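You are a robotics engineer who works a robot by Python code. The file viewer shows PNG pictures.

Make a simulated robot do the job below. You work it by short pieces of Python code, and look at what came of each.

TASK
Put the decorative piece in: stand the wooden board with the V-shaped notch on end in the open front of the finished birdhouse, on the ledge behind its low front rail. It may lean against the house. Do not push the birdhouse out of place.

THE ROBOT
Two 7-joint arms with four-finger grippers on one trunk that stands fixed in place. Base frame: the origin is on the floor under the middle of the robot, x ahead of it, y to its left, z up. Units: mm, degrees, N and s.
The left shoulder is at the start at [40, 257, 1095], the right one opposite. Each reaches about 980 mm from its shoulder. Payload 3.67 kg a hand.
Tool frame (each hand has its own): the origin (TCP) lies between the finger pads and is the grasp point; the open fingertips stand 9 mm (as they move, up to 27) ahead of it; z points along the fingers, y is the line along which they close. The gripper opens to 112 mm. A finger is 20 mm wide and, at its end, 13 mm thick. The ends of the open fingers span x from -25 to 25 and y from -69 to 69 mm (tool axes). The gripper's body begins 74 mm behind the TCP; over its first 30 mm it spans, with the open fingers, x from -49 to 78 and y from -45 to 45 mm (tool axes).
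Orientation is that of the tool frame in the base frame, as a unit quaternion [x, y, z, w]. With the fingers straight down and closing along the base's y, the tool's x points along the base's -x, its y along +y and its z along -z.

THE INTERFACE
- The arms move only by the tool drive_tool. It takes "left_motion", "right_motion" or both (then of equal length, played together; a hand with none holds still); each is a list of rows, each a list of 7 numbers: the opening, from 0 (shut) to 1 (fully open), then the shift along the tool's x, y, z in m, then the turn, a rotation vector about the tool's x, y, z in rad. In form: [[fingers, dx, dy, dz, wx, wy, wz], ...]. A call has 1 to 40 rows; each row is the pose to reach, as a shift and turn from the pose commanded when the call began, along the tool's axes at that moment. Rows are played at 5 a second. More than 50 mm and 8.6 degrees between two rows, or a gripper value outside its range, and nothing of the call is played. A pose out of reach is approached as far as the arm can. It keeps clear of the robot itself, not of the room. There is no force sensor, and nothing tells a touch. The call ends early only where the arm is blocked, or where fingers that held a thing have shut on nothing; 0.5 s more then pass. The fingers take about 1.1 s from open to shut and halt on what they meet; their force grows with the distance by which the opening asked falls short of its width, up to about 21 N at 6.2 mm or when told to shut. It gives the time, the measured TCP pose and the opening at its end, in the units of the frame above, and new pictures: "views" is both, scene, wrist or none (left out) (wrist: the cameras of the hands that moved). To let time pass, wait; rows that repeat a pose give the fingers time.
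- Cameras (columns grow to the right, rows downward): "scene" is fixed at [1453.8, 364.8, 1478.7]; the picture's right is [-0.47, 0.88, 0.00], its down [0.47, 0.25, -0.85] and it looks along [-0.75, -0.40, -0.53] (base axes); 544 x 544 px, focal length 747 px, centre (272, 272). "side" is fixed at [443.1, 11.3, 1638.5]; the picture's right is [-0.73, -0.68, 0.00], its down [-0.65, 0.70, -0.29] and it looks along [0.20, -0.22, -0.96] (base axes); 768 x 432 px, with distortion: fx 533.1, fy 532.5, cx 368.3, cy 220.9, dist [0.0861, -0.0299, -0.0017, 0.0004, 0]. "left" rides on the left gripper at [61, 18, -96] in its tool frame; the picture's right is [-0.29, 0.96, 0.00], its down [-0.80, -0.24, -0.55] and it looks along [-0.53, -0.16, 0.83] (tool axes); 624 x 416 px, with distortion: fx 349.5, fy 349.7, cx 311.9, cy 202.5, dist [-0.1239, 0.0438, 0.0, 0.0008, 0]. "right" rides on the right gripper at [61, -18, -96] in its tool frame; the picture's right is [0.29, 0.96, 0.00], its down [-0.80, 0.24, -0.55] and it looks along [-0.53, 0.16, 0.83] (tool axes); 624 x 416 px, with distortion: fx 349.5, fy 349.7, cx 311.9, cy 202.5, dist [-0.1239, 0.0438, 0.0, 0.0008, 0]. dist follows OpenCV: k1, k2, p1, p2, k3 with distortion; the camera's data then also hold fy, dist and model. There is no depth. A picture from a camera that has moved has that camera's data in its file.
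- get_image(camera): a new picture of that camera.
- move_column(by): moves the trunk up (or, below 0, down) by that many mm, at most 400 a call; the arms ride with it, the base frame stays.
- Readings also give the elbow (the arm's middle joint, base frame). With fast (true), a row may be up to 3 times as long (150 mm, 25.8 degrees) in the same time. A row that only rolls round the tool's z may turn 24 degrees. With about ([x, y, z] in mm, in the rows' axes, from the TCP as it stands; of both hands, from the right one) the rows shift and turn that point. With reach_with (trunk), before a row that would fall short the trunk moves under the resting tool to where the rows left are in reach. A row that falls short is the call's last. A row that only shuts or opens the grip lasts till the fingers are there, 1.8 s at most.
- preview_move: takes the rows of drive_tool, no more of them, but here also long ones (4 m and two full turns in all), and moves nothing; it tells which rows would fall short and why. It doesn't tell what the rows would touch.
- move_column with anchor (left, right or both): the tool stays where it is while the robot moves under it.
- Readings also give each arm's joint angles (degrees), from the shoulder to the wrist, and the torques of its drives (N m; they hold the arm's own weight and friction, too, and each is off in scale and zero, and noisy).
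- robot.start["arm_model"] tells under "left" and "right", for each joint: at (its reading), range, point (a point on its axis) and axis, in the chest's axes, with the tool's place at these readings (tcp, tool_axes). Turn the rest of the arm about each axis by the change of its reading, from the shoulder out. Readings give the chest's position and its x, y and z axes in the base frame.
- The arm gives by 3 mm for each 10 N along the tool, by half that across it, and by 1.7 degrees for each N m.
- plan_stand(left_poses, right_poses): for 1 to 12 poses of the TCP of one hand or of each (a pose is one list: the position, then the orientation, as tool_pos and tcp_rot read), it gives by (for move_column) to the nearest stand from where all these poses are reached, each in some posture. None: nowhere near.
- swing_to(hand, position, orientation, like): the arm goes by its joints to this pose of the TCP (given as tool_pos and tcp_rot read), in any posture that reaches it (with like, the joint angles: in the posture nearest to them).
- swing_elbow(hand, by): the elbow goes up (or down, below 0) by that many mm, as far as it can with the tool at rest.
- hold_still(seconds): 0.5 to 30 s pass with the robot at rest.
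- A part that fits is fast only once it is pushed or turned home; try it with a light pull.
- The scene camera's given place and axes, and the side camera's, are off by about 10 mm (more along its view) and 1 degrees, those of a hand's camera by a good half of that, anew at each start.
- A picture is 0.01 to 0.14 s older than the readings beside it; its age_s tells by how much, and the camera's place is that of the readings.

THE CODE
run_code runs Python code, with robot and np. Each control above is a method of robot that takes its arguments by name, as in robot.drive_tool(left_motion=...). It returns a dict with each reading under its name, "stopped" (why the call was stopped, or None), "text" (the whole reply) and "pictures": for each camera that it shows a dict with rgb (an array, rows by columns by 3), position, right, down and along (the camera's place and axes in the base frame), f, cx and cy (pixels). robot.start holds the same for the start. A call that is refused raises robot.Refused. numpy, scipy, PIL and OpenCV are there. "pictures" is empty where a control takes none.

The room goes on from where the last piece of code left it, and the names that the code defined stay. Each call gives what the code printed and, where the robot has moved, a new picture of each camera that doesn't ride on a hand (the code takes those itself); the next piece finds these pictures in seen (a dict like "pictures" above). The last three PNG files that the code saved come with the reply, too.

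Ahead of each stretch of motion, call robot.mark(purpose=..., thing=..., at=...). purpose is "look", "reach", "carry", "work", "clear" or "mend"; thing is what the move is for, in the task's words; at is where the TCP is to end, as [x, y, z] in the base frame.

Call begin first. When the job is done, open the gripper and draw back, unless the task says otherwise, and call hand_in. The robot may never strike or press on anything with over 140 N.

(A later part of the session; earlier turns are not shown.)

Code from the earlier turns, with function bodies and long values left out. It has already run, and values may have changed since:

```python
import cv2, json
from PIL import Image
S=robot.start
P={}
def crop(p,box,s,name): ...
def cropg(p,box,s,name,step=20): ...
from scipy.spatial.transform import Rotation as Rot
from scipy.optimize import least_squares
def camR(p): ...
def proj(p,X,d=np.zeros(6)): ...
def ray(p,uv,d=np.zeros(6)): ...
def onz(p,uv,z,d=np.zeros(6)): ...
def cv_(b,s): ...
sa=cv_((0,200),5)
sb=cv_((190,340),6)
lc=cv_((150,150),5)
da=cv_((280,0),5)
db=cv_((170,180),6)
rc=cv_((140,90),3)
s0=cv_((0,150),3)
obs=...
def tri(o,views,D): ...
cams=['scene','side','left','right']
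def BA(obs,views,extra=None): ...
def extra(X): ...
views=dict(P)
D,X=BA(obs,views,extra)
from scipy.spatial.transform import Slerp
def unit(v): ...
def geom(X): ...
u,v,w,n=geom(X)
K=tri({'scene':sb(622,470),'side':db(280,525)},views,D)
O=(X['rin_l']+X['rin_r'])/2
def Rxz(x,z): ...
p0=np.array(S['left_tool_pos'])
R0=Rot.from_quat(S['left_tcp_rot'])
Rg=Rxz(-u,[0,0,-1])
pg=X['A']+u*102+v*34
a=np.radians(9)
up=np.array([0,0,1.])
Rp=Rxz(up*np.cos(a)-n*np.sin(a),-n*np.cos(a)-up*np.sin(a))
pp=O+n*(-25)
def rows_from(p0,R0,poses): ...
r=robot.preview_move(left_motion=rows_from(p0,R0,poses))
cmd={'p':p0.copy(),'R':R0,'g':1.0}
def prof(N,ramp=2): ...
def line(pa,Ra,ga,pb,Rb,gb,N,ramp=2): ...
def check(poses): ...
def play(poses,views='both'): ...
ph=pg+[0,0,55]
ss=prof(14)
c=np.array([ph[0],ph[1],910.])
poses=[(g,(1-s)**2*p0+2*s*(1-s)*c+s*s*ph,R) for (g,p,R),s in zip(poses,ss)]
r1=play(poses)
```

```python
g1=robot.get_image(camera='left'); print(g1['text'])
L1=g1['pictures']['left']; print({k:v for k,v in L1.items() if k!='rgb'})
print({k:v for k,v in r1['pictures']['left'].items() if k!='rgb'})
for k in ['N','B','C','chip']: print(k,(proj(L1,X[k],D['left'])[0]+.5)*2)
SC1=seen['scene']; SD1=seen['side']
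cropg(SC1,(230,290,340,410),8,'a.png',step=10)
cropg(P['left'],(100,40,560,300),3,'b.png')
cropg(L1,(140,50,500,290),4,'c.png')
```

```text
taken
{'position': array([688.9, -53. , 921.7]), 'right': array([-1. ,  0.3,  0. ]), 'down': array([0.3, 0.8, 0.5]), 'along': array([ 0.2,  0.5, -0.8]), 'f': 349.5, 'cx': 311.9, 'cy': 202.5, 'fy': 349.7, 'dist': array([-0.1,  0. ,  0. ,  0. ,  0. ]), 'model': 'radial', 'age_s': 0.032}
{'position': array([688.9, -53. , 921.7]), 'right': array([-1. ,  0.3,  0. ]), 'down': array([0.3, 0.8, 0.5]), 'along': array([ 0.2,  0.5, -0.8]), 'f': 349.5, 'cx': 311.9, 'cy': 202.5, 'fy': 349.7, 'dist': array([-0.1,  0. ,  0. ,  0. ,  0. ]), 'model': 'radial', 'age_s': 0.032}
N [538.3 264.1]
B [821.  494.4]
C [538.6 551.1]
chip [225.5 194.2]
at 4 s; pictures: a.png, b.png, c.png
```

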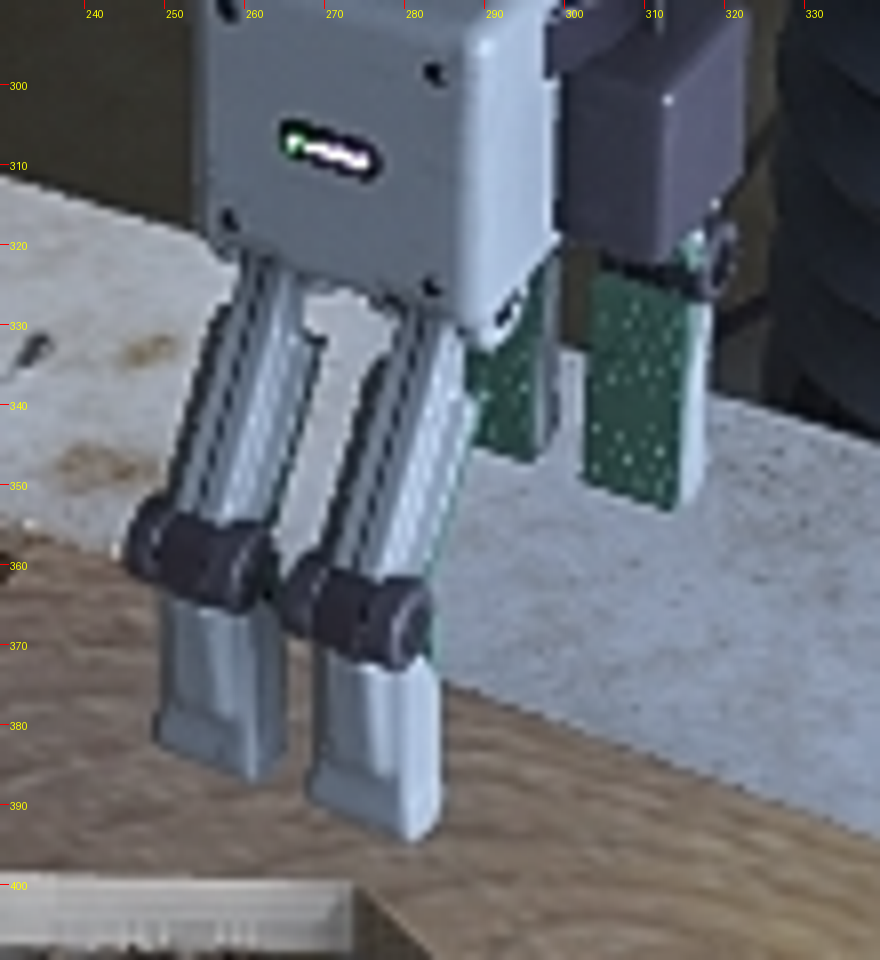

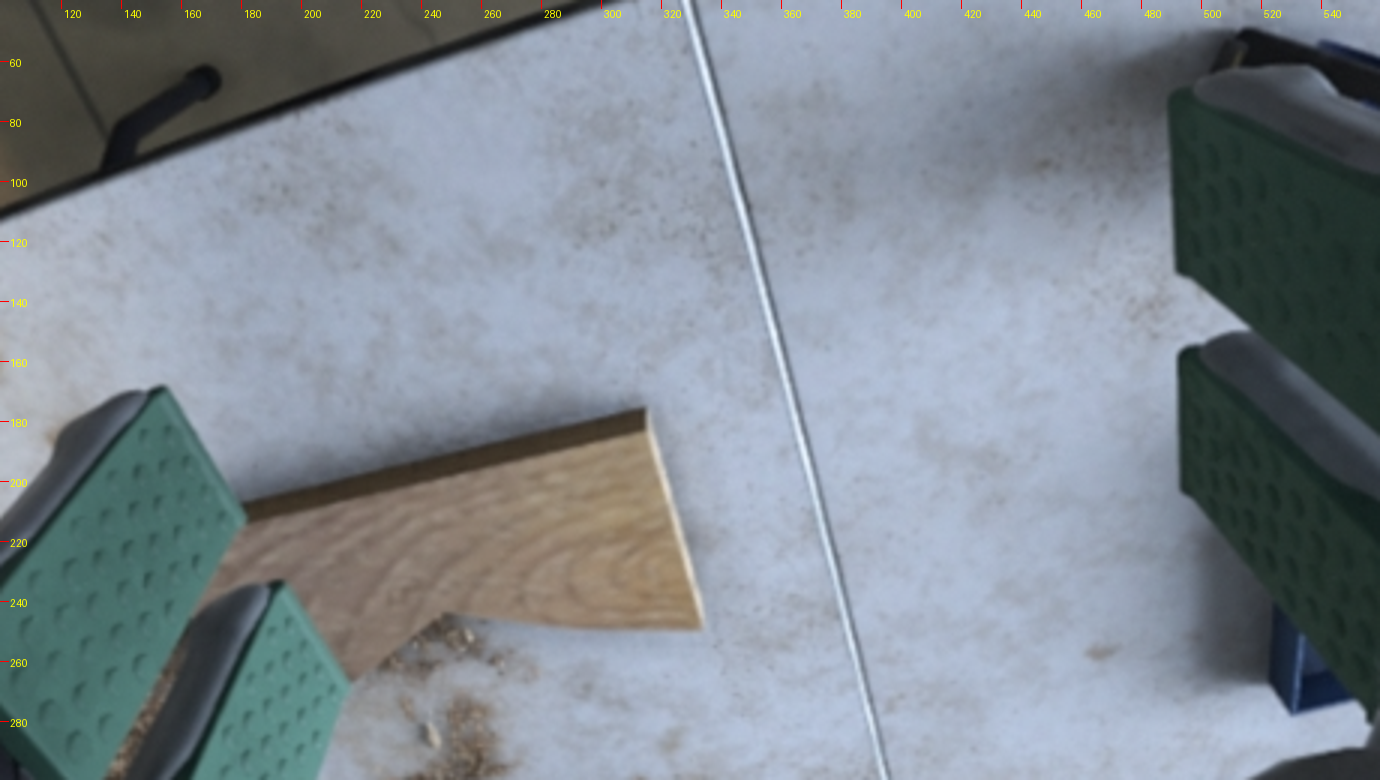

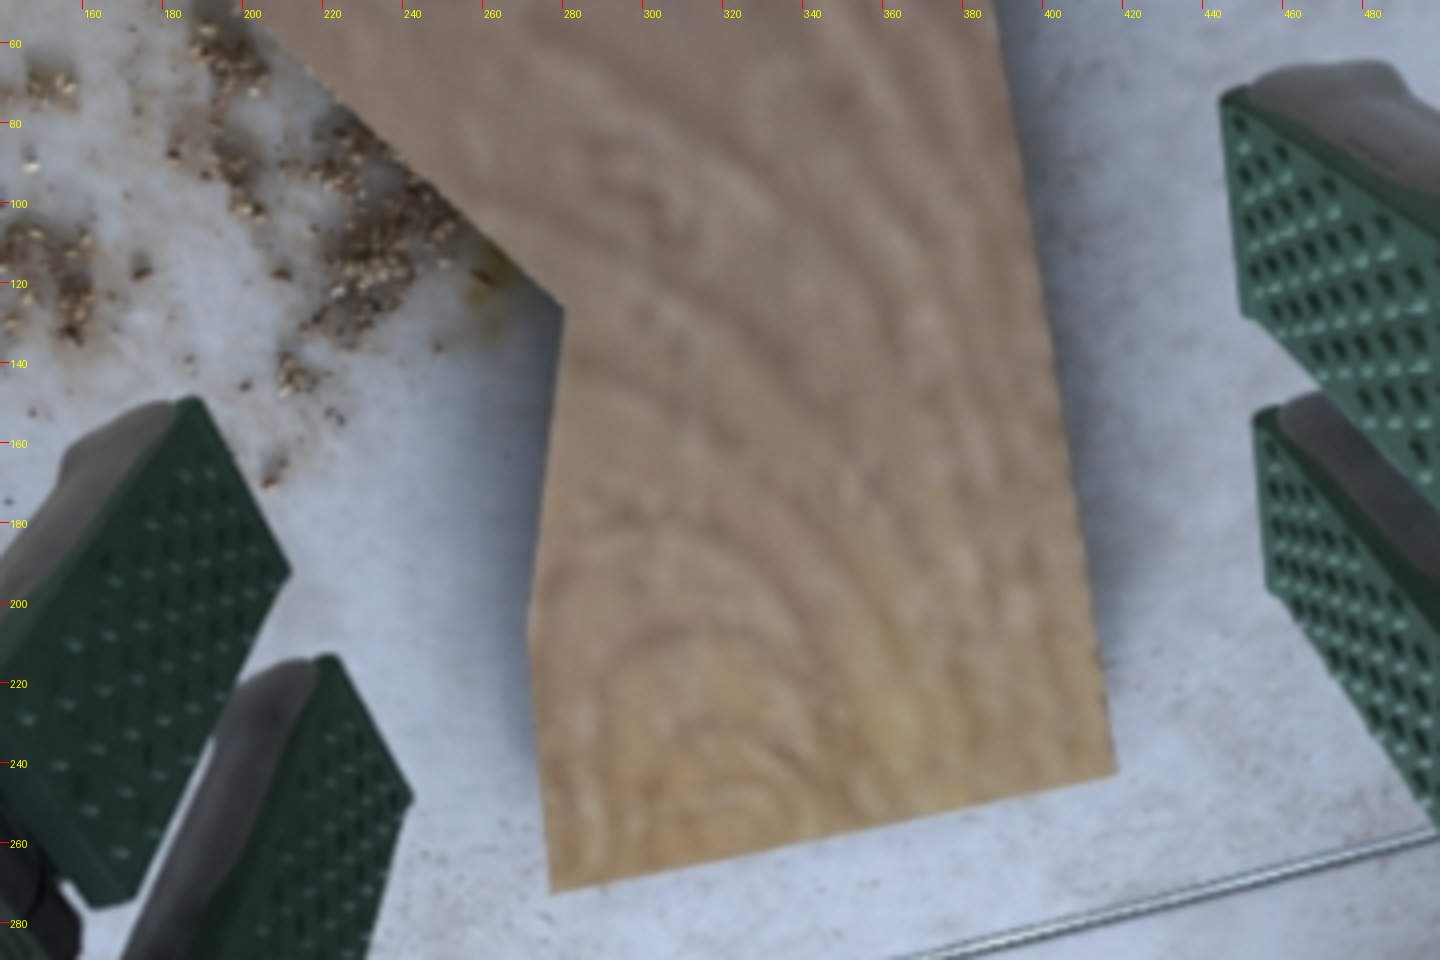

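```python
l0=cv_((100,40),3); l1=cv_((140,50),4); s1=cv_((230,290),8); f2=cv_((0,0),2)
views['left_1']=L1
obs['N']['left_1']=l1(565,308); obs['B']['left_1']=l1(1118,772); obs['C']['left_1']=l1(551,893); obs['chip']['left_1']=f2(246,189)
obs['K']={'scene':sb(622,470),'left_1':l1(528,630)}
T0=(np.array(S['left_tool_pos']),Rot.from_quat(S['left_tcp_rot'])); T1=(np.array(r1['left_tool_pos']),Rot.from_quat(r1['left_tcp_rot']))
# tool pose implied by the camera data
for T,p in ((T0,P['left']),(T1,L1)): print(T[1].inv().apply(p['position']-T[0]),T[1].inv().apply(camR(p).T).round(3).tolist())
tips=[] # view,T,key,x,y,uv
for xs,a_,b_,c_,d_ in zip([25,5,-5,-25],[(165,384),(247,518),(283,579),(350,685)],[(1168,92),(1176,273),(1177,349),(1181,492)],[(200,395),(292,572),(336,652),(414,797)],[(1218,93),(1241,316),(1252,412),(1267,590)]):
    tips+=[('left',T0,0,xs,-55.85,l0(*a_)),('left',T0,0,xs,55.85,l0(*b_)),('left_1',T1,1,xs,-45.15,l1(*c_)),('left_1',T1,1,xs,45.15,l1(*d_))]
tips+=[('scene',T1,1,-25,45.15,s1(677,512)),('scene',T1,1,-5,45.15,s1(581,482)),('scene',T1,1,5,45.15,s1(534,464))]
tips+=[('scene',T1,1,xs,-58.15,s1(*uv)) for xs,uv in [(-25,(412,845)),(-5,(310,803)),(5,(255,783)),(25,(155,742))]]
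def BA2(obs,views,tips,extra,verbose=True):
    names=list(obs); nz=max(t[2] for t in tips)+1
    D0={c:np.zeros(6) for c in cams}
    X0=np.array([tri(obs[n],views,D0) for n in names])
    sig={'scene':np.r_[7,7,12,[np.radians(.7)]*3],'side':np.r_[7,7,12,[np.radians(.7)]*3],'left':np.r_[4,4,6,[np.radians(.4)]*3],'right':np.r_[4,4,6,[np.radians(.4)]*3]}
    def un(x): return {c:x[6*i:6*i+6]*sig[c] for i,c in enumerate(cams)},x[24:24+nz],dict(zip(names,x[24+nz:].reshape(-1,3)))
    def tr(D,Z): return [proj(views[c],T[0]+T[1].apply([xs,ys,Z[k]]),D[c.split('_')[0]])[0]-uv for c,T,k,xs,ys,uv in tips]
    def f(x):
        D,Z,X=un(x); r=[x[:24],[(Z[0]-9)/0.7]]
        for n in names:
            for c,uv in obs[n].items(): r.append((proj(views[c],X[n],D[c.split('_')[0]])[0]-uv)/(0.6 if c in('scene','side','right') else 1.0))
        r+=[e/(1.5 if t[0].startswith('left') else 1.0) for e,t in zip(tr(D,Z),tips)]
        r.append(extra(X)); return np.concatenate(r)
    s=least_squares(f,np.r_[np.zeros(24),[15]*nz,X0.ravel()],loss='soft_l1',f_scale=2)
    D,Z,X=un(s.x)
    for c in cams: print(c,D[c][:3],np.degrees(D[c][3:]).round(2).tolist())
    print('tip z',Z); print(np.array(tr(D,Z)).T)
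    for n in names: print(n,X[n],[round(float(np.linalg.norm(proj(views[c],X[n],D[c.split('_')[0]])[0]-uv)),1) for c,uv in obs[n].items()])
    return D,Z,X
def extra(X):
    r=[]
    for g in (['A','B','C','N','D','K'],['Bb','rb_l','rb_r','spot'],['RFr','RFl'],['RBr','RBl'],['sr','sl'],['rin_r','rout_r','rin_l','rout_l'],['w_l','w_r','wi_r']):
        z=np.array([X[n][2] for n in g]); r+=list((z-z.mean())/0.5)
    return np.array(r)
D,Z,X=BA2(obs,views,tips,extra)
```

```text
[ 60.6  18.1 -97.5] [[-0.288, 0.958, -0.0], [-0.799, -0.24, -0.552], [-0.528, -0.159, 0.834]]
[ 61.5  17.6 -96.7] [[-0.289, 0.957, -0.001], [-0.796, -0.241, -0.555], [-0.531, -0.16, 0.832]]
scene [ 5.5  1.1 -5. ] [-0.07, 0.54, -0.08]
side [-3.3  3.2 12.7] [-0.09, 0.23, -0.41]
left [-6.4  0.1  2.3] [0.0, 0.14, 0.18]
right [-2.2 -5.4 -3.1] [-0.12, -0.06, 0.4]
tip z [ 8.9 18.7]
[[-1.2 -0.9  0.8  1.  -1.2 -1.1  1.6  1.1 -0.8 -0.7  1.4  0.7 -0.6 -1.3  1.4  0.7  0.2 -0.1 -0.3 -0.3 -0.5 -0.  -0.2]
 [-1.  -0.4 -1.  -0.2  0.  -0.2 -0.1 -0.   0.   1.   0.2  0.8  0.9  0.1  0.1  0.4 -0.  -0.5 -0.3 -0.   0.4  0.5  0.9]]
A [670.4 -98.7 755.6] [0.7, 0.3, 0.4]
B [674.7  98.  755.8] [0.1, 0.4, 0.9, 0.1]
C [766.6  93.9 755.9] [0.1, 0.2, 0.4, 0.1]
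N [729.    1.6 755.9] [0.1, 0.5, 0.2, 0.5]
D [770.9 -88.9 755.8] [0.1, 0.2, 0.1]
Bb [674.2  98.9 739.8] [0.1, 0.3]
RFr [ 631.9 -319.3  882.4] [0.3, 0.3, 0.1]
RFl [ 792.4 -228.6  882.3] [0.4, 0.2, 0.4]
RBr [ 694.6 -428.6  931.9] [0.3, 0.2, 0.1]
RBl [ 854.5 -337.3  931.8] [0.2, 0.4, 0.5]
sr [ 689.  -403.9  921.8] [0.5, 0.2, 0.3]
sl [ 828.3 -319.7  921.1] [0.3, 0.3, 0.4]
RFbr [ 632.2 -318.9  864.3] [0.3, 0.4, 0.2]
RFbl [ 792.7 -228.5  863.6] [0.1, 0.1]
rin_r [ 610.1 -272.9  797.4] [0.2, 0.5, 0.4]
rout_r [ 601.9 -258.2  797.5] [0.3, 0.3, 0.1]
rin_l [ 769.4 -182.3  797.4] [0.2, 0.3]
rout_l [ 761.2 -167.8  797.3] [0.2, 0.1]
rb_l [ 761.1 -167.5  739.8] [0.2, 0.3]
rb_r [ 602.2 -259.   739.8] [0.4, 0.3]
w_l [ 809.6 -253.3  756.4] [0.1, 0.1]
w_r [ 652.1 -343.8  756.5] [0.2, 0.2]
wi_r [ 665.5 -335.3  756.4] [0.2, 0.2]
chip [805.7 -38.1 739.3] [0.3, 0.5, 1.2, 0.1]
spot [ 598.  -141.3  739.6] [0.3, 0.2]
knot [ 730.6 -270.   884.3] [0.1, 0.2, 0.2]
knot2 [ 635.3 -346.8  755.6] [0.4, 0.2, 0.2]
K [750.6  44.  756.2] [0.7, 0.8]
at 4 s; pictures: none, as the robot has not moved
```

```python
u,v,w,n=geom(X)
uN=(X['N']-X['A'])@u; vN=(X['N']-X['A'])@v; print(uN,vN)
Rg=Rxz(-u,[0,0,-1]); pg=X['A']+u*uN+v*(vN+11.5)/2; pg[2]=766.5
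err=np.array(r1['left_tool_pos'])-cmd['p']
tgt=pg-0.6*err
poses=line(cmd['p'],cmd['R'],0.8,tgt,Rg,0.8,5)
print(pg,check(poses).max(0))
robot.mark(purpose='reach',thing='wooden board with the V-shaped notch',at=[float(x) for x in pg])
r2=play(poses)
L2=r2['pictures']['left']
for k in ['N','K','B','C']:
    print(k,(proj(L2,X[k],D['left'])[0]+.5)*2)
cropg(L2,(0,0,624,416),2,'a.png',step=50)
cropg(r2['pictures']['scene'],(190,320,370,460),6,'b.png')
```

```text
101.48803669551889 56.373265183066465
[706.5   2.1 766.5] [19.2  0. ]
t: 5.5
left_tool_pos: [706.1, 1.6, 766.9]
left_tcp_rot: [-0.699, 0.715, 0.001, -0.001]
left_finger_gap: 90.3
left_joint angles: [76.0, 3.5, -78.2, 46.6, 72.3, -87.9, 130.6]
left_joint torques: [33.05, -2.64, 13.14, 3.79, 0.08, -0.05, 0.0]
left_elbow: [384.1, 245.6, 1015.2]
right_tool_pos: [478.5, -337.9, 1069.9]
right_tcp_rot: [0.0, 1.0, 0.0, -0.001]
right_finger_gap: 111.8
right_joint angles: [92.9, 67.5, -64.9, 110.4, -78.6, 115.3, -134.3]
right_joint torques: [17.14, -1.08, 12.73, -1.1, -0.02, 0.07, -0.07]
right_elbow: [202.2, -572.4, 1116.2]
left joints allow a turn about the tool's z of: [300.0, -40.0]
trunk travel left (down, up): [-215.0, 298.0]
chest position: [5.8, -3.3, 1094.2]
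chest axes: [[1.0, 0.0, -0.0051], [0.0, 1.0, 0.0017], [0.0051, -0.0017, 1.0]]
stopped None err [-1.5  0.7  1.4] [ 0.   0.2 -0.1]
N [538.8 404.4]
K [520.9 584.1]
B [891.7 654.7]
C [540.6 716.4]
at 5 s; pictures: scene, side, a.png, b.png
```

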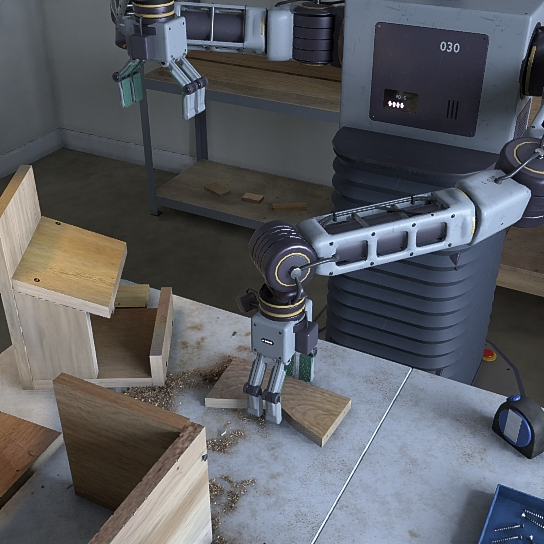

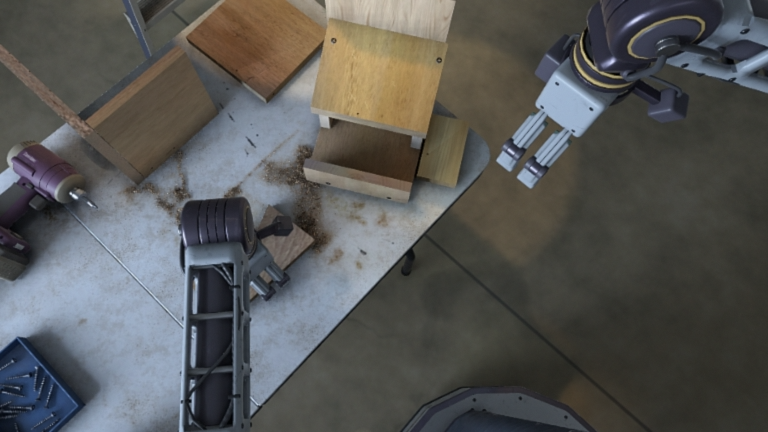

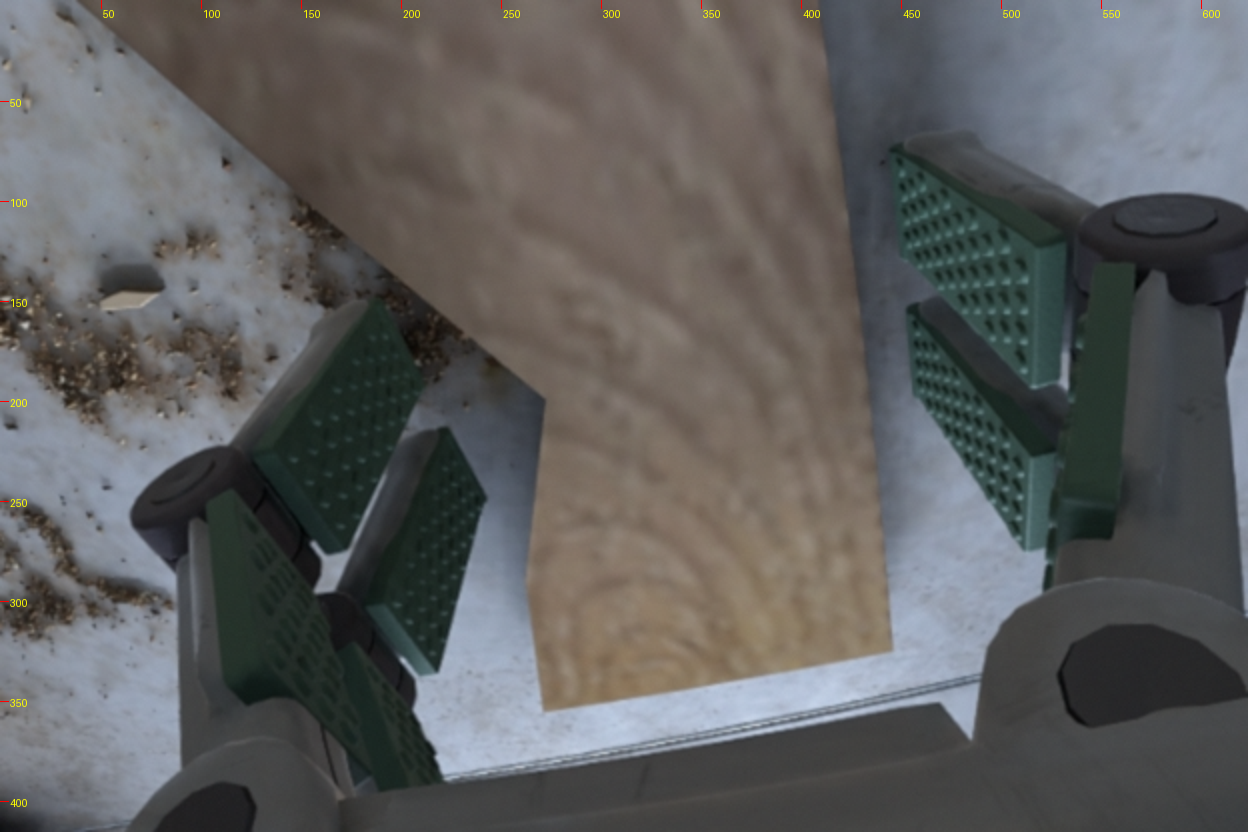

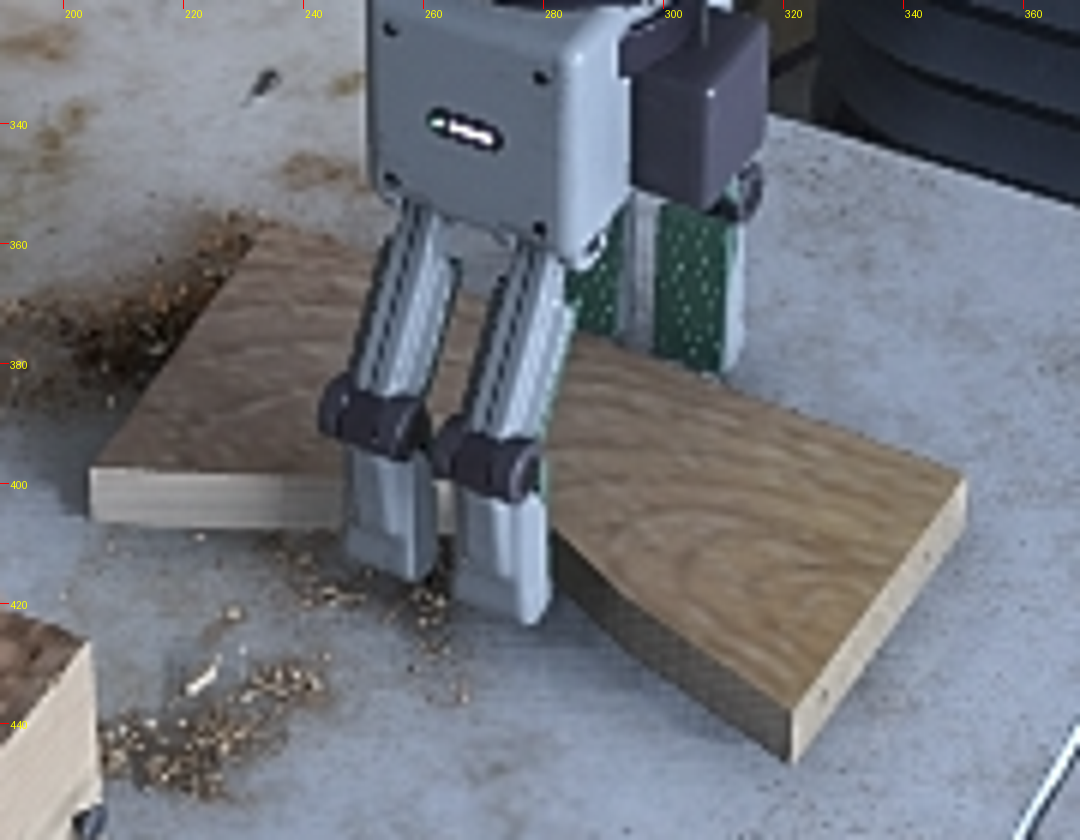

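```python
r3=play([(0.0,cmd['p'],cmd['R'])])
L3=r3['pictures']['left']
cropg(L3,(0,0,624,416),2,'a.png',step=50)
cropg(r3['pictures']['scene'],(190,320,370,460),6,'b.png')
```

```text
t: 6.6
left_tool_pos: [706.1, 2.0, 767.0]
left_tcp_rot: [-0.699, 0.715, 0.002, -0.001]
left_finger_gap: 70.7
left_joint angles: [76.0, 3.4, -78.1, 46.4, 72.3, -88.1, 130.5]
left_joint torques: [33.54, -2.97, 13.22, 3.54, 0.0, -0.1, -0.05]
left_elbow: [385.4, 244.8, 1012.7]
right_tool_pos: [478.5, -337.9, 1069.9]
right_tcp_rot: [0.0, 1.0, 0.0, -0.001]
right_finger_gap: 111.8
right_joint angles: [92.9, 67.5, -64.9, 110.4, -78.6, 115.3, -134.3]
right_joint torques: [17.71, -0.66, 12.61, -0.71, 0.02, 0.13, 0.01]
right_elbow: [202.2, -572.4, 1116.2]
left joints allow a turn about the tool's z of: [300.0, -40.0]
trunk travel left (down, up): [-215.0, 298.0]
chest position: [5.8, -3.3, 1094.2]
chest axes: [[1.0, 0.0, -0.0051], [0.0, 1.0, 0.0017], [0.0051, -0.0017, 1.0]]
stopped None err [-1.5  1.1  1.5] [ 0.1  0.2 -0.1]
at 7 s; pictures: scene, side, a.png, b.png
```

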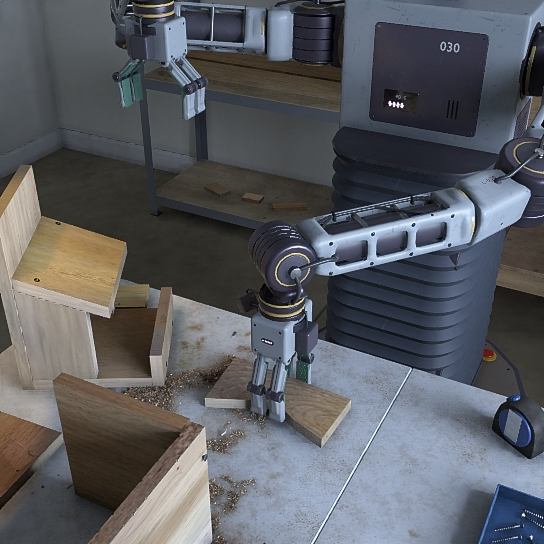

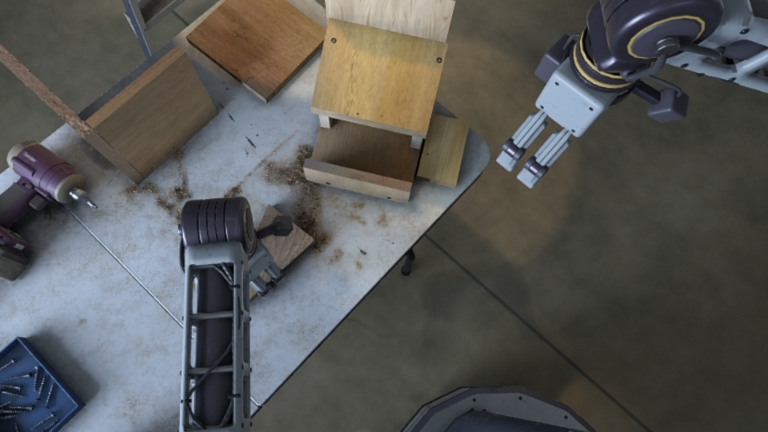

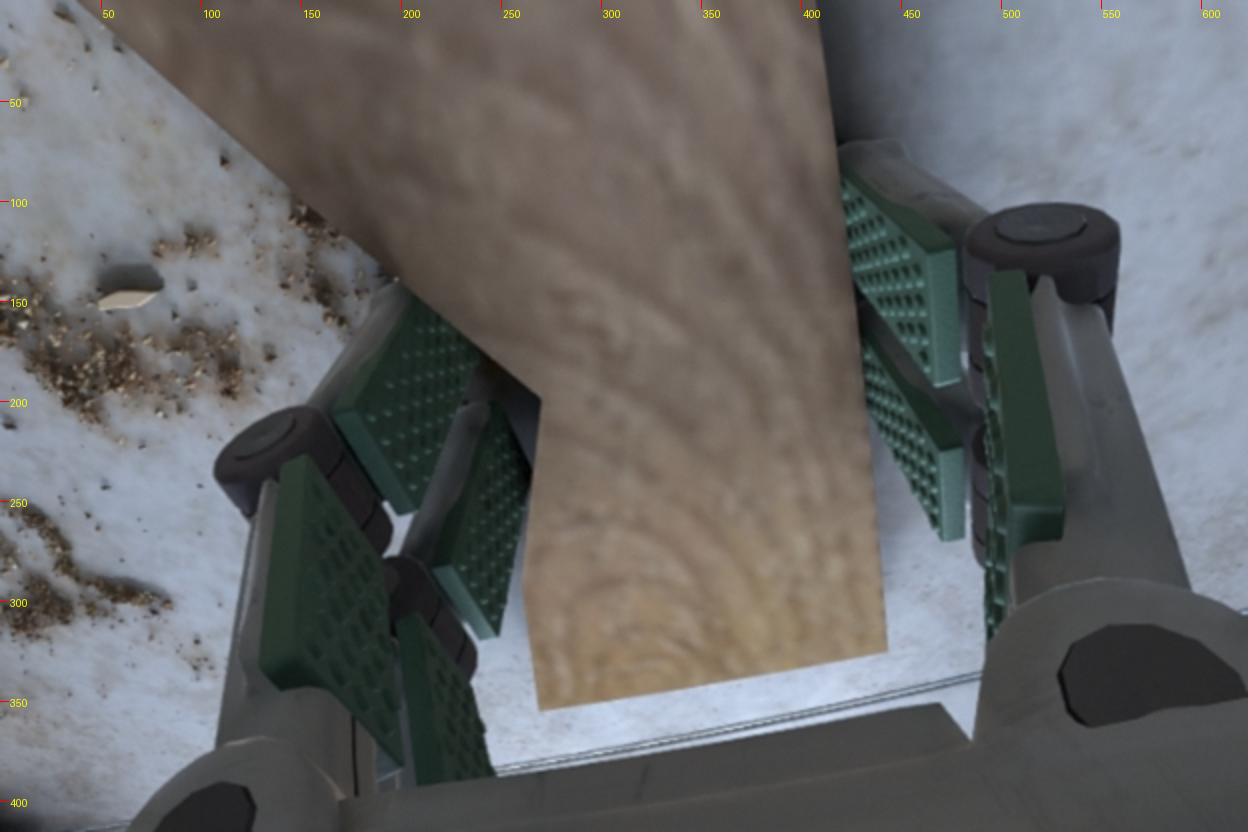

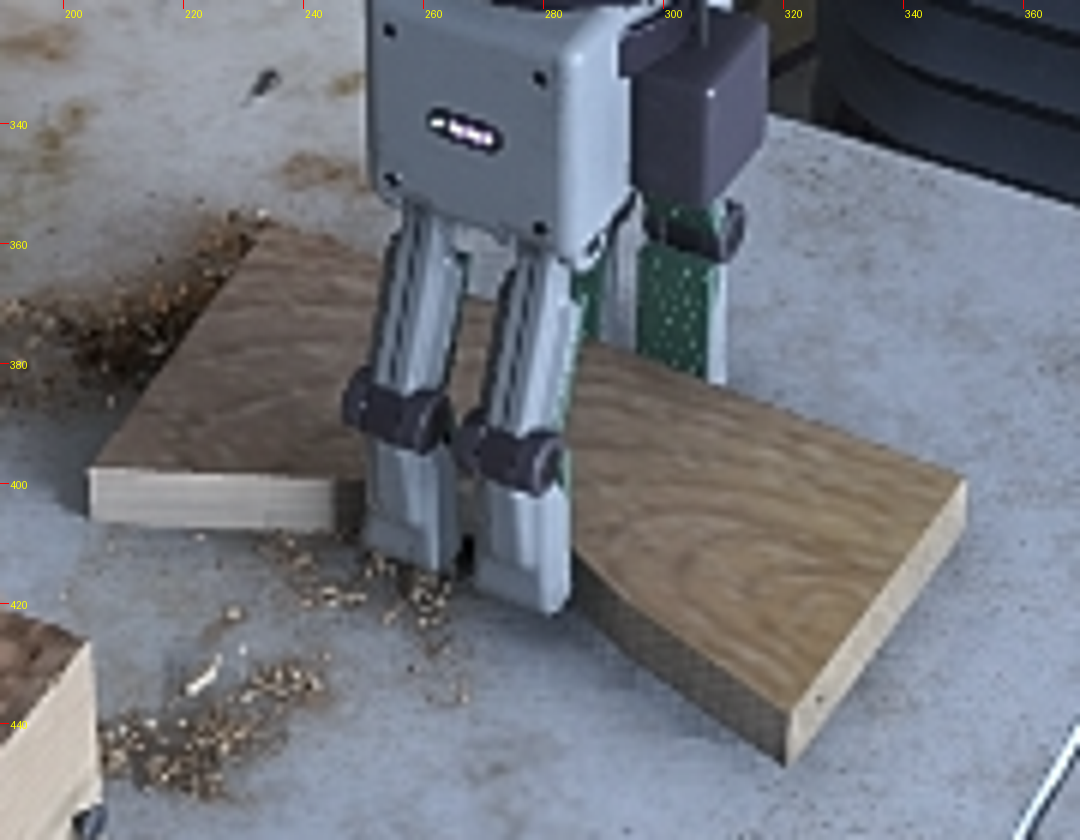

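```python
T3=(np.array(r3['left_tool_pos']),Rot.from_quat(r3['left_tcp_rot']))
now={k:onz(L3,f2(*uv),755.9,D['left']) for k,uv in {'N':(541,399),'B':(888,651),'C':(539,711)}.items()}
was={k:onz(L2,f2(*uv),755.9,D['left']) for k,uv in {'N':(546,400),'B':(893,651),'C':(543,711)}.items()}
for k in now: print(k,now[k],was[k],X[k])
sh=np.mean([now[k]-X[k] for k in now],0)
BT={k:T3[1].inv().apply(X[k]+sh-T3[0]) for k in 'ABCKND'}
BB={k:T3[1].inv().apply(X[k]+sh-[0,0,16]-T3[0]) for k in 'ABCKND'}
for k in BT: print(k,BT[k],BB[k])
O=(X['rin_l']+X['rin_r'])/2; O[2]=0
H=lambda p:np.array([(p-O)@w,(p-O)@n,p[...,2]]).T
zf=756.4; zr=882.4; nr=-51.3
def place(BT,BB,lean,gap):
    a=np.radians(lean)
    e=unit(BB['C']-BB['B']); m=unit(BB['B']-BT['B']); e=unit(e-e@m*m)
    mb=-n*np.cos(a)-up*np.sin(a)
    R=Rot.from_matrix(np.c_[w,mb,np.cross(w,mb)]@np.c_[e,m,np.cross(e,m)].T)
    foot=O+n*(nr+gap+(zr-zf)*np.tan(a))+up*zf
    return foot-R.apply((BB['B']+BB['C'])/2),R
pp,Rp=place(BT,BB,9,1.5)
print(pp,Rp.as_matrix().round(3).tolist())
for k in BT: print(k,H(pp+Rp.apply(BT[k])),H(pp+Rp.apply(BB[k])))
def edgepts(B_):
    ks='ABCKNDA'; return np.concatenate([np.linspace(B_[a],B_[b],30) for a,b in zip(ks,ks[1:])])
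BP=np.r_[edgepts(BT),edgepts(BB)]
def boxd(q,lo,hi): return np.linalg.norm(np.maximum(0,np.maximum(np.array(lo)-q,q-np.array(hi))),axis=1).min()
def clear(p,R):
    q=H(p+R.apply(BP)); return np.array([q[:,2].min()-739.8,boxd(q,[-92,0,740],[92,17,797.4]),boxd(q,[-96,-180,740],[92,nr,zr])])
err=np.array([-1.5,1.0,1.3])
ppre=pp+up*62+n*2
a0=cmd['p'].copy(); a3=ppre-err
a1=a0+[0,0,130]; a2=a3+n*110+up*25
N=18; ss=prof(N,3); sl=Slerp([0,1],Rot.concatenate([cmd['R'],Rp]))
rr=np.r_[0,0,prof(N-3,2),1]
poses=[(0.0,(1-s)**3*a0+3*s*(1-s)**2*a1+3*s*s*(1-s)*a2+s**3*a3,sl(min(q,1))) for s,q in zip(ss,rr)]
for (g,p,R),c in zip(poses,check(poses)): print(p,c,clear(p,R))
print(robot.preview_move(left_motion=rows_from(cmd['p'],cmd['R'],poses+[(0,pp,Rp),(0.8,pp-Rp.apply([0,0,100]),Rp)]))['text'])
```

```text
N [728.2   1.  755.9] [727.4   1.1 755.9] [729.    1.6 755.9]
B [675.4  96.9 755.9] [674.3  96.5 755.9] [674.7  98.  755.8]
C [766.   91.9 755.9] [764.9  91.7 755.9] [766.6  93.9 755.9]
A [102.7  33.5  11.4] [102.7  33.5  27.4]
B [-94.   33.7  11.4] [-94.   33.6  27.4]
C [-92.  -58.2  11. ] [-92.  -58.3  27. ]
K [-41.7 -43.4  10.6] [-41.7 -43.4  26.6]
N [  1.2 -22.8  11. ] [  1.2 -22.8  27. ]
D [ 90.6 -66.7  10.7] [ 90.7 -66.8  26.7]
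[ 689.6 -248.   852.7] [[0.097, -0.869, 0.485], [-0.126, -0.494, -0.86], [0.987, 0.022, -0.158]]
A [-41.6 -45.1 953.1] [-41.6 -60.9 950.6]
B [-46.  -14.  758.9] [-46.  -29.8 756.4]
C [ 46.  -14.  758.9] [ 46.  -29.8 756.4]
K [ 32.2 -21.6 808.9] [ 32.2 -37.4 806.4]
N [ 12.5 -28.7 851.7] [ 12.5 -44.5 849.2]
D [ 58.4 -42.6 939.1] [ 58.4 -58.4 936.6]
[707.5   0.8 772. ] [6.4 0. ] [  4.8  74.6 137.3]
[707.1  -0.2 784.4] [12.5  0. ] [ 17.2  73.7 136.4]
[705.6  -3.4 801.9] [17.9  2.2] [ 31.1  70.1 133.1]
[702.5 -10.8 823.4] [22.9  4.4] [ 45.5  63.5 126.2]
[698.4 -21.3 842.6] [22.3  6.6] [ 54.4  67.1 117.5]
[693.5 -34.6 859.5] [22.1  6.6] [ 61.9  81.4 107.7]
[688.4 -50.3 874.4] [22.2  6.6] [ 67.9 100.3  97.9]
[683.2 -68.  887. ] [22.4  6.6] [ 72.6 111.9  93.1]
[678.5 -87.3 897.6] [22.6  6.6] [ 76.3 117.3  93.9]
[ 674.4 -108.   906.1] [22.7  6.6] [ 79.  113.5  98.4]
[ 671.5 -129.5  912.6] [22.7  6.6] [ 80.8 101.3 100.2]
[ 669.9 -151.5  917.1] [22.6  6.6] [81.8 82.9 95.2]
[ 670.2 -173.7  919.6] [22.3  6.6] [82.2 59.7 83.9]
[ 672.5 -195.7  920.2] [22.1  6.6] [81.9 37.2 67. ]
[ 677.4 -217.1  918.9] [22.   6.6] [81.  23.4 46. ]
[ 682.9 -232.6  916.7] [16.5  4.4] [79.8 24.1 28.8]
[ 687.5 -242.5  914.6] [11.1  2.2] [78.5 24.8 16.9]
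[ 690.1 -247.3  913.4] [5.6 0. ] [77.3 26.1 11.3]
every row is in reach
at 7 s; pictures: scene, side
```

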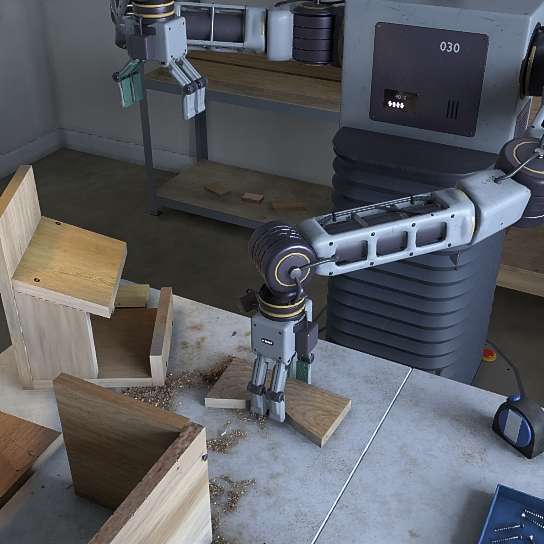

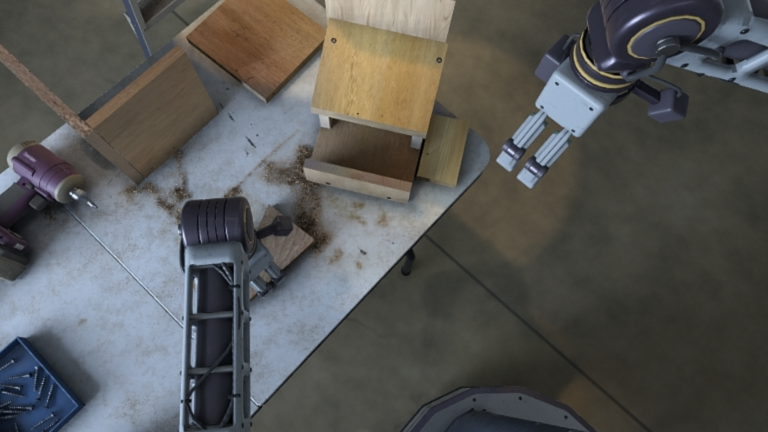

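```python
ppre=pp+up*60+n*5; a3=ppre-err; a2=a3+n*105+up*30
poses=[(0.0,(1-s)**3*a0+3*s*(1-s)**2*a1+3*s*s*(1-s)*a2+s**3*a3,sl(min(q,1))) for s,q in zip(ss,rr)]
print(np.array([clear(p,R) for g,p,R in poses]).min(0))
robot.mark(purpose='carry',thing='wooden board with the V-shaped notch',at=[float(x) for x in pp])
r4=play(poses)
from PIL import ImageDraw
def overlay(p,cam,T,box,s,name):
    im=Image.fromarray(p['rgb']).crop(box); im=im.resize((im.width*s,im.height*s),Image.BICUBIC); d=ImageDraw.Draw(im)
    def dot(Xw,col):
        q=(proj(p,Xw,D[cam])[0]-box[:2]+.5)*s; d.ellipse([q[0]-2,q[1]-2,q[0]+2,q[1]+2],fill=col)
    if T is not None:
        for k in BT: dot(T[0]+T[1].apply(BT[k]),(255,0,0)); dot(T[0]+T[1].apply(BB[k]),(0,80,255))
    for k in ['RFr','RFl','RBr','RBl','rin_r','rin_l','rout_r','rout_l','w_l','w_r','rb_l','rb_r']: dot(X[k],(0,255,0))
    im.save(name)
def TT(r): return (np.array(r['left_tool_pos']),Rot.from_quat(r['left_tcp_rot']))
T4=TT(r4); L4=r4['pictures']['left']; SC4=r4['pictures']['scene']; SD4=robot.get_image(camera='side')['pictures']['side']
overlay(L4,'left',T4,(0,0,624,416),2,'a.png')
overlay(SC4,'scene',T4,(60,170,260,400),5,'b.png')
overlay(SD4,'side',T4,(270,40,480,240),5,'c.png')
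```

```text
[ 4.8 22.  14.1]
t: 8.8
left_tool_pos: [682.2, -63.2, 888.1]
left_tcp_rot: [0.732, -0.628, 0.224, 0.136]
left_finger_gap: 0.0
left_joint angles: [72.4, 16.8, -65.3, 74.1, 78.6, -74.5, 149.5]
left_joint torques: [30.55, -2.71, 17.44, 4.89, 0.56, 0.67, -0.04]
left_elbow: [373.0, 329.1, 1005.5]
right_tool_pos: [478.7, -337.8, 1069.9]
right_tcp_rot: [0.0, 1.0, 0.0, -0.001]
right_finger_gap: 111.8
right_joint angles: [92.8, 67.6, -64.9, 110.4, -78.7, 115.2, -134.3]
right_joint torques: [16.99, -0.22, 12.63, -0.9, -0.02, 0.0, -0.01]
right_elbow: [200.8, -569.2, 1115.7]
left joints allow a turn about the tool's z of: [320.0, -20.0]
trunk travel left (down, up): [-216.0, 298.0]
chest position: [4.5, -1.6, 1094.7]
chest axes: [[1.0, 0.0, -0.005], [0.0, 1.0, 0.0014], [0.005, -0.0014, 1.0]]
stopped in row 8 (left hand): the held thing left the tool; the commanded pose is now the measured one
stopped stopped in row 8 (left hand): the held thing left the tool; the commanded pose is now the measured one err [ -6.5 181.5 -23.3] [ 49.9  12.  -16.7]
at 9 s; pictures: scene, side, a.png, b.png, c.png
```

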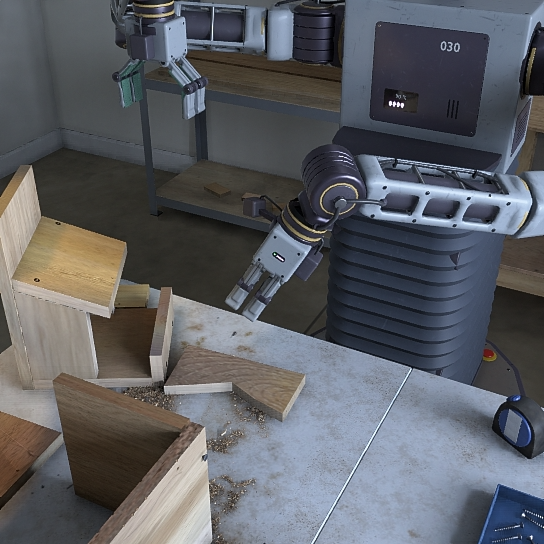

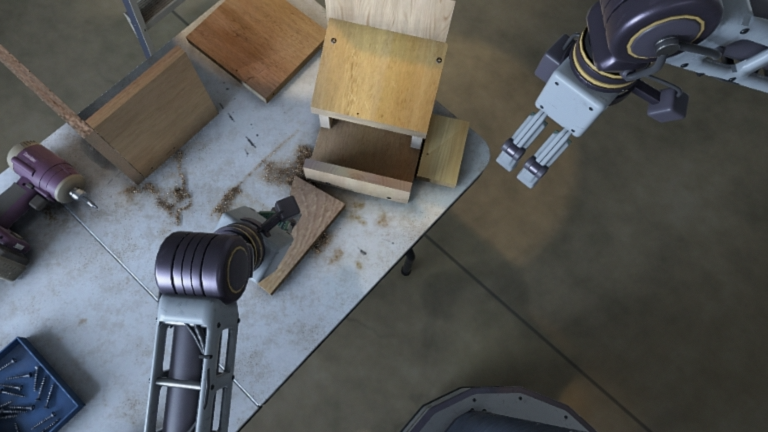

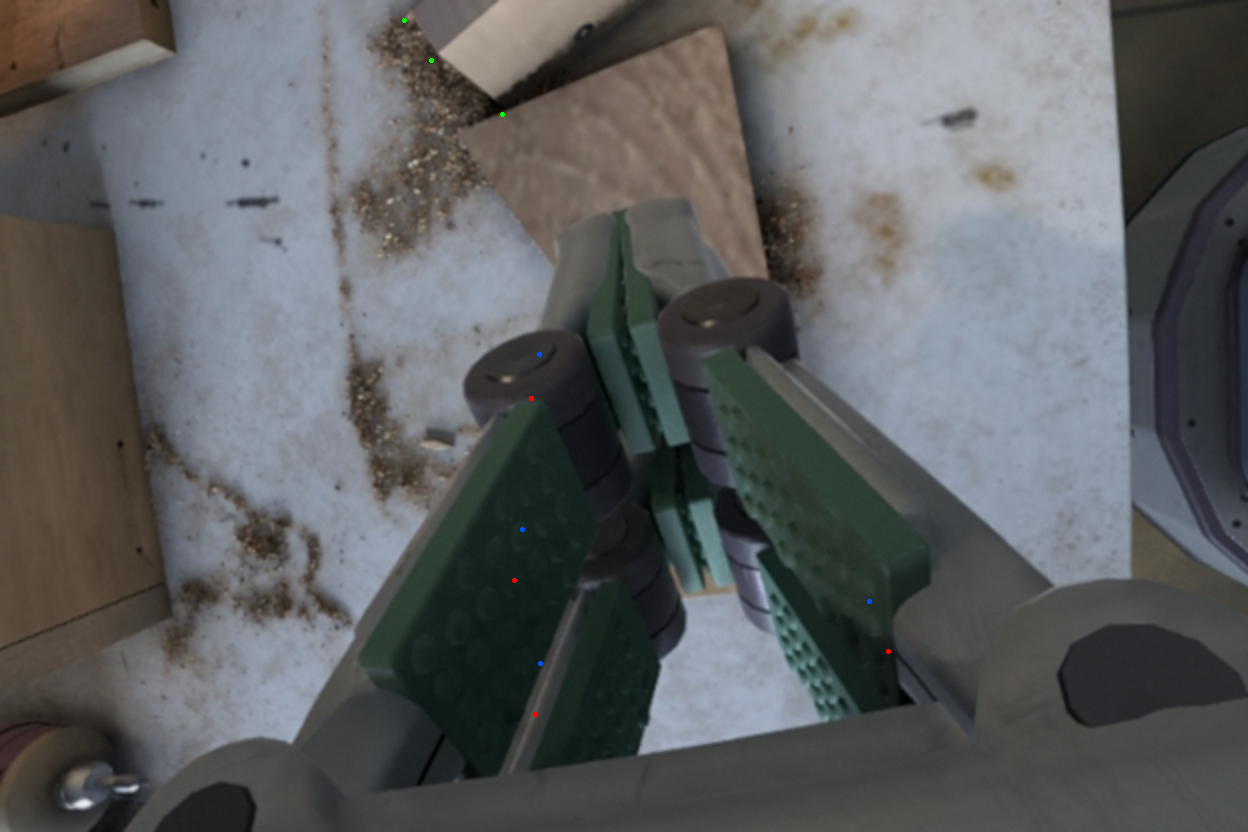

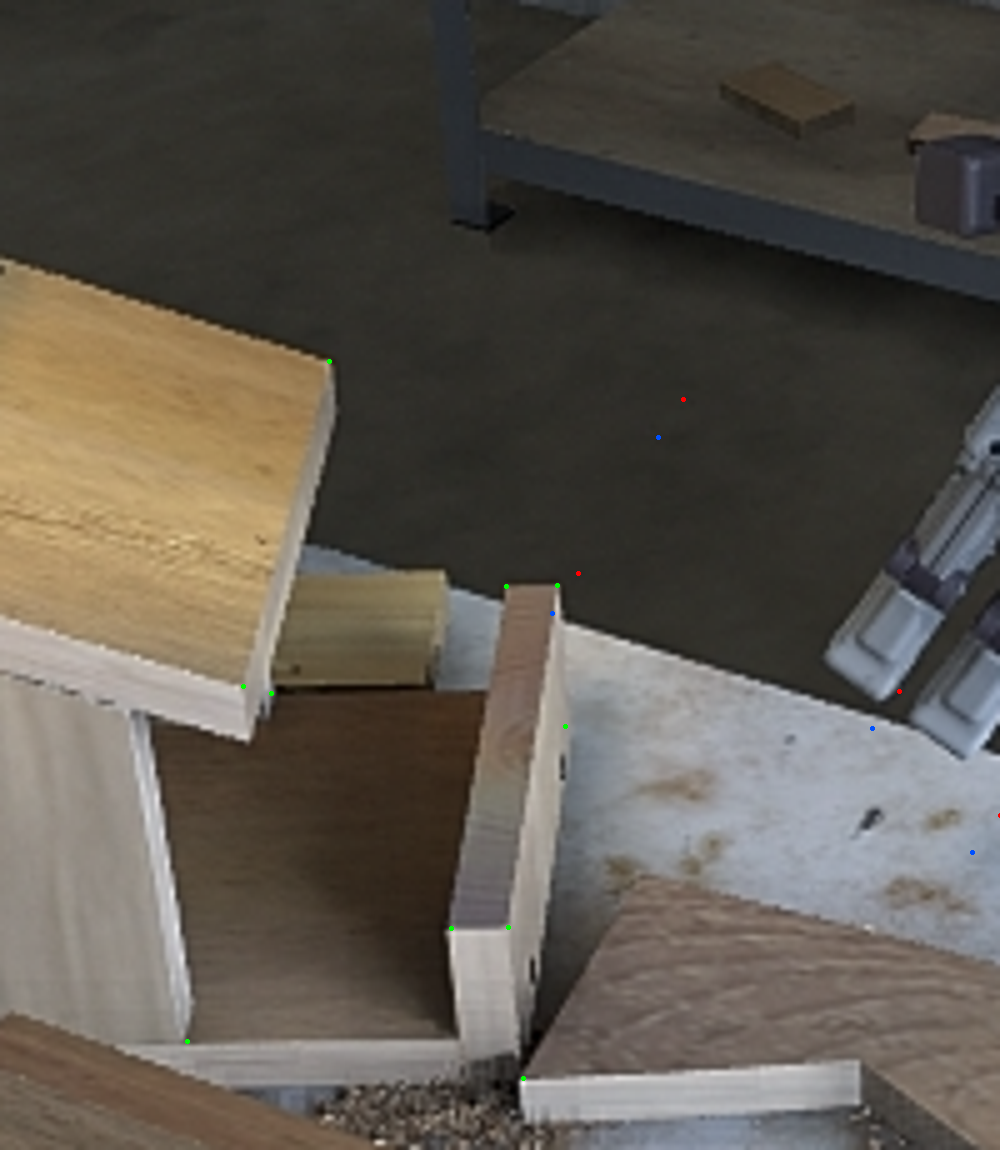

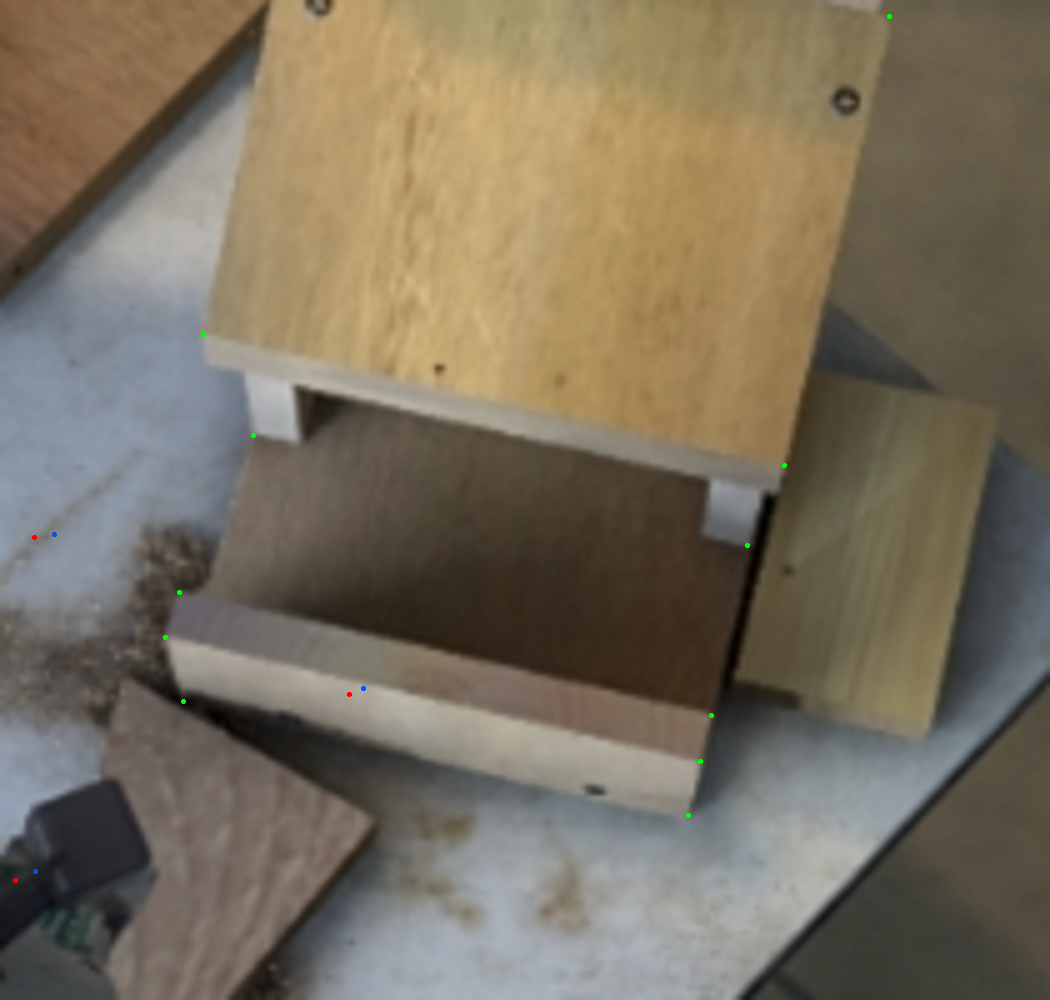

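```python
cmd.update(p=T4[0].copy(),R=T4[1],g=0.0)
def toolov(p,T,pts,box,s,name,gain=1.0):
    im=Image.fromarray(np.clip(p['rgb']*gain,0,255).astype('uint8')).crop(box); im=im.resize((im.width*s,im.height*s),Image.BICUBIC); d=ImageDraw.Draw(im)
    for q,col in pts:
        q=(proj(p,T[0]+T[1].apply(q),D['left'])[0]-box[:2]+.5)*s; d.ellipse([q[0]-2,q[1]-2,q[0]+2,q[1]+2],fill=col)
    im.save(name)
pts=[([xs,ys,zz],col) for xs in (25,5,-5,-25) for ys in (-35.35,35.35) for zz,col in ((23.8,(255,0,0)),(11.2,(255,255,0)),(-14,(0,255,255)))]
toolov(L3,T3,pts,(100,110,300,340),5,'a.png',1.6)
toolov(L3,T3,pts,(390,50,580,290),5,'b.png',1.6)
pts=[([xs,ys,zz],col) for xs in (25,5,-5,-25) for ys in (-45.15,45.15) for zz,col in ((18.7,(255,0,0)),(-19.1,(0,255,255)))]
toolov(L2,TT(r2),pts,(60,50,600,350),3,'c.png',1.6)
```

```text
at 9 s; pictures: a.png, b.png, c.png
```

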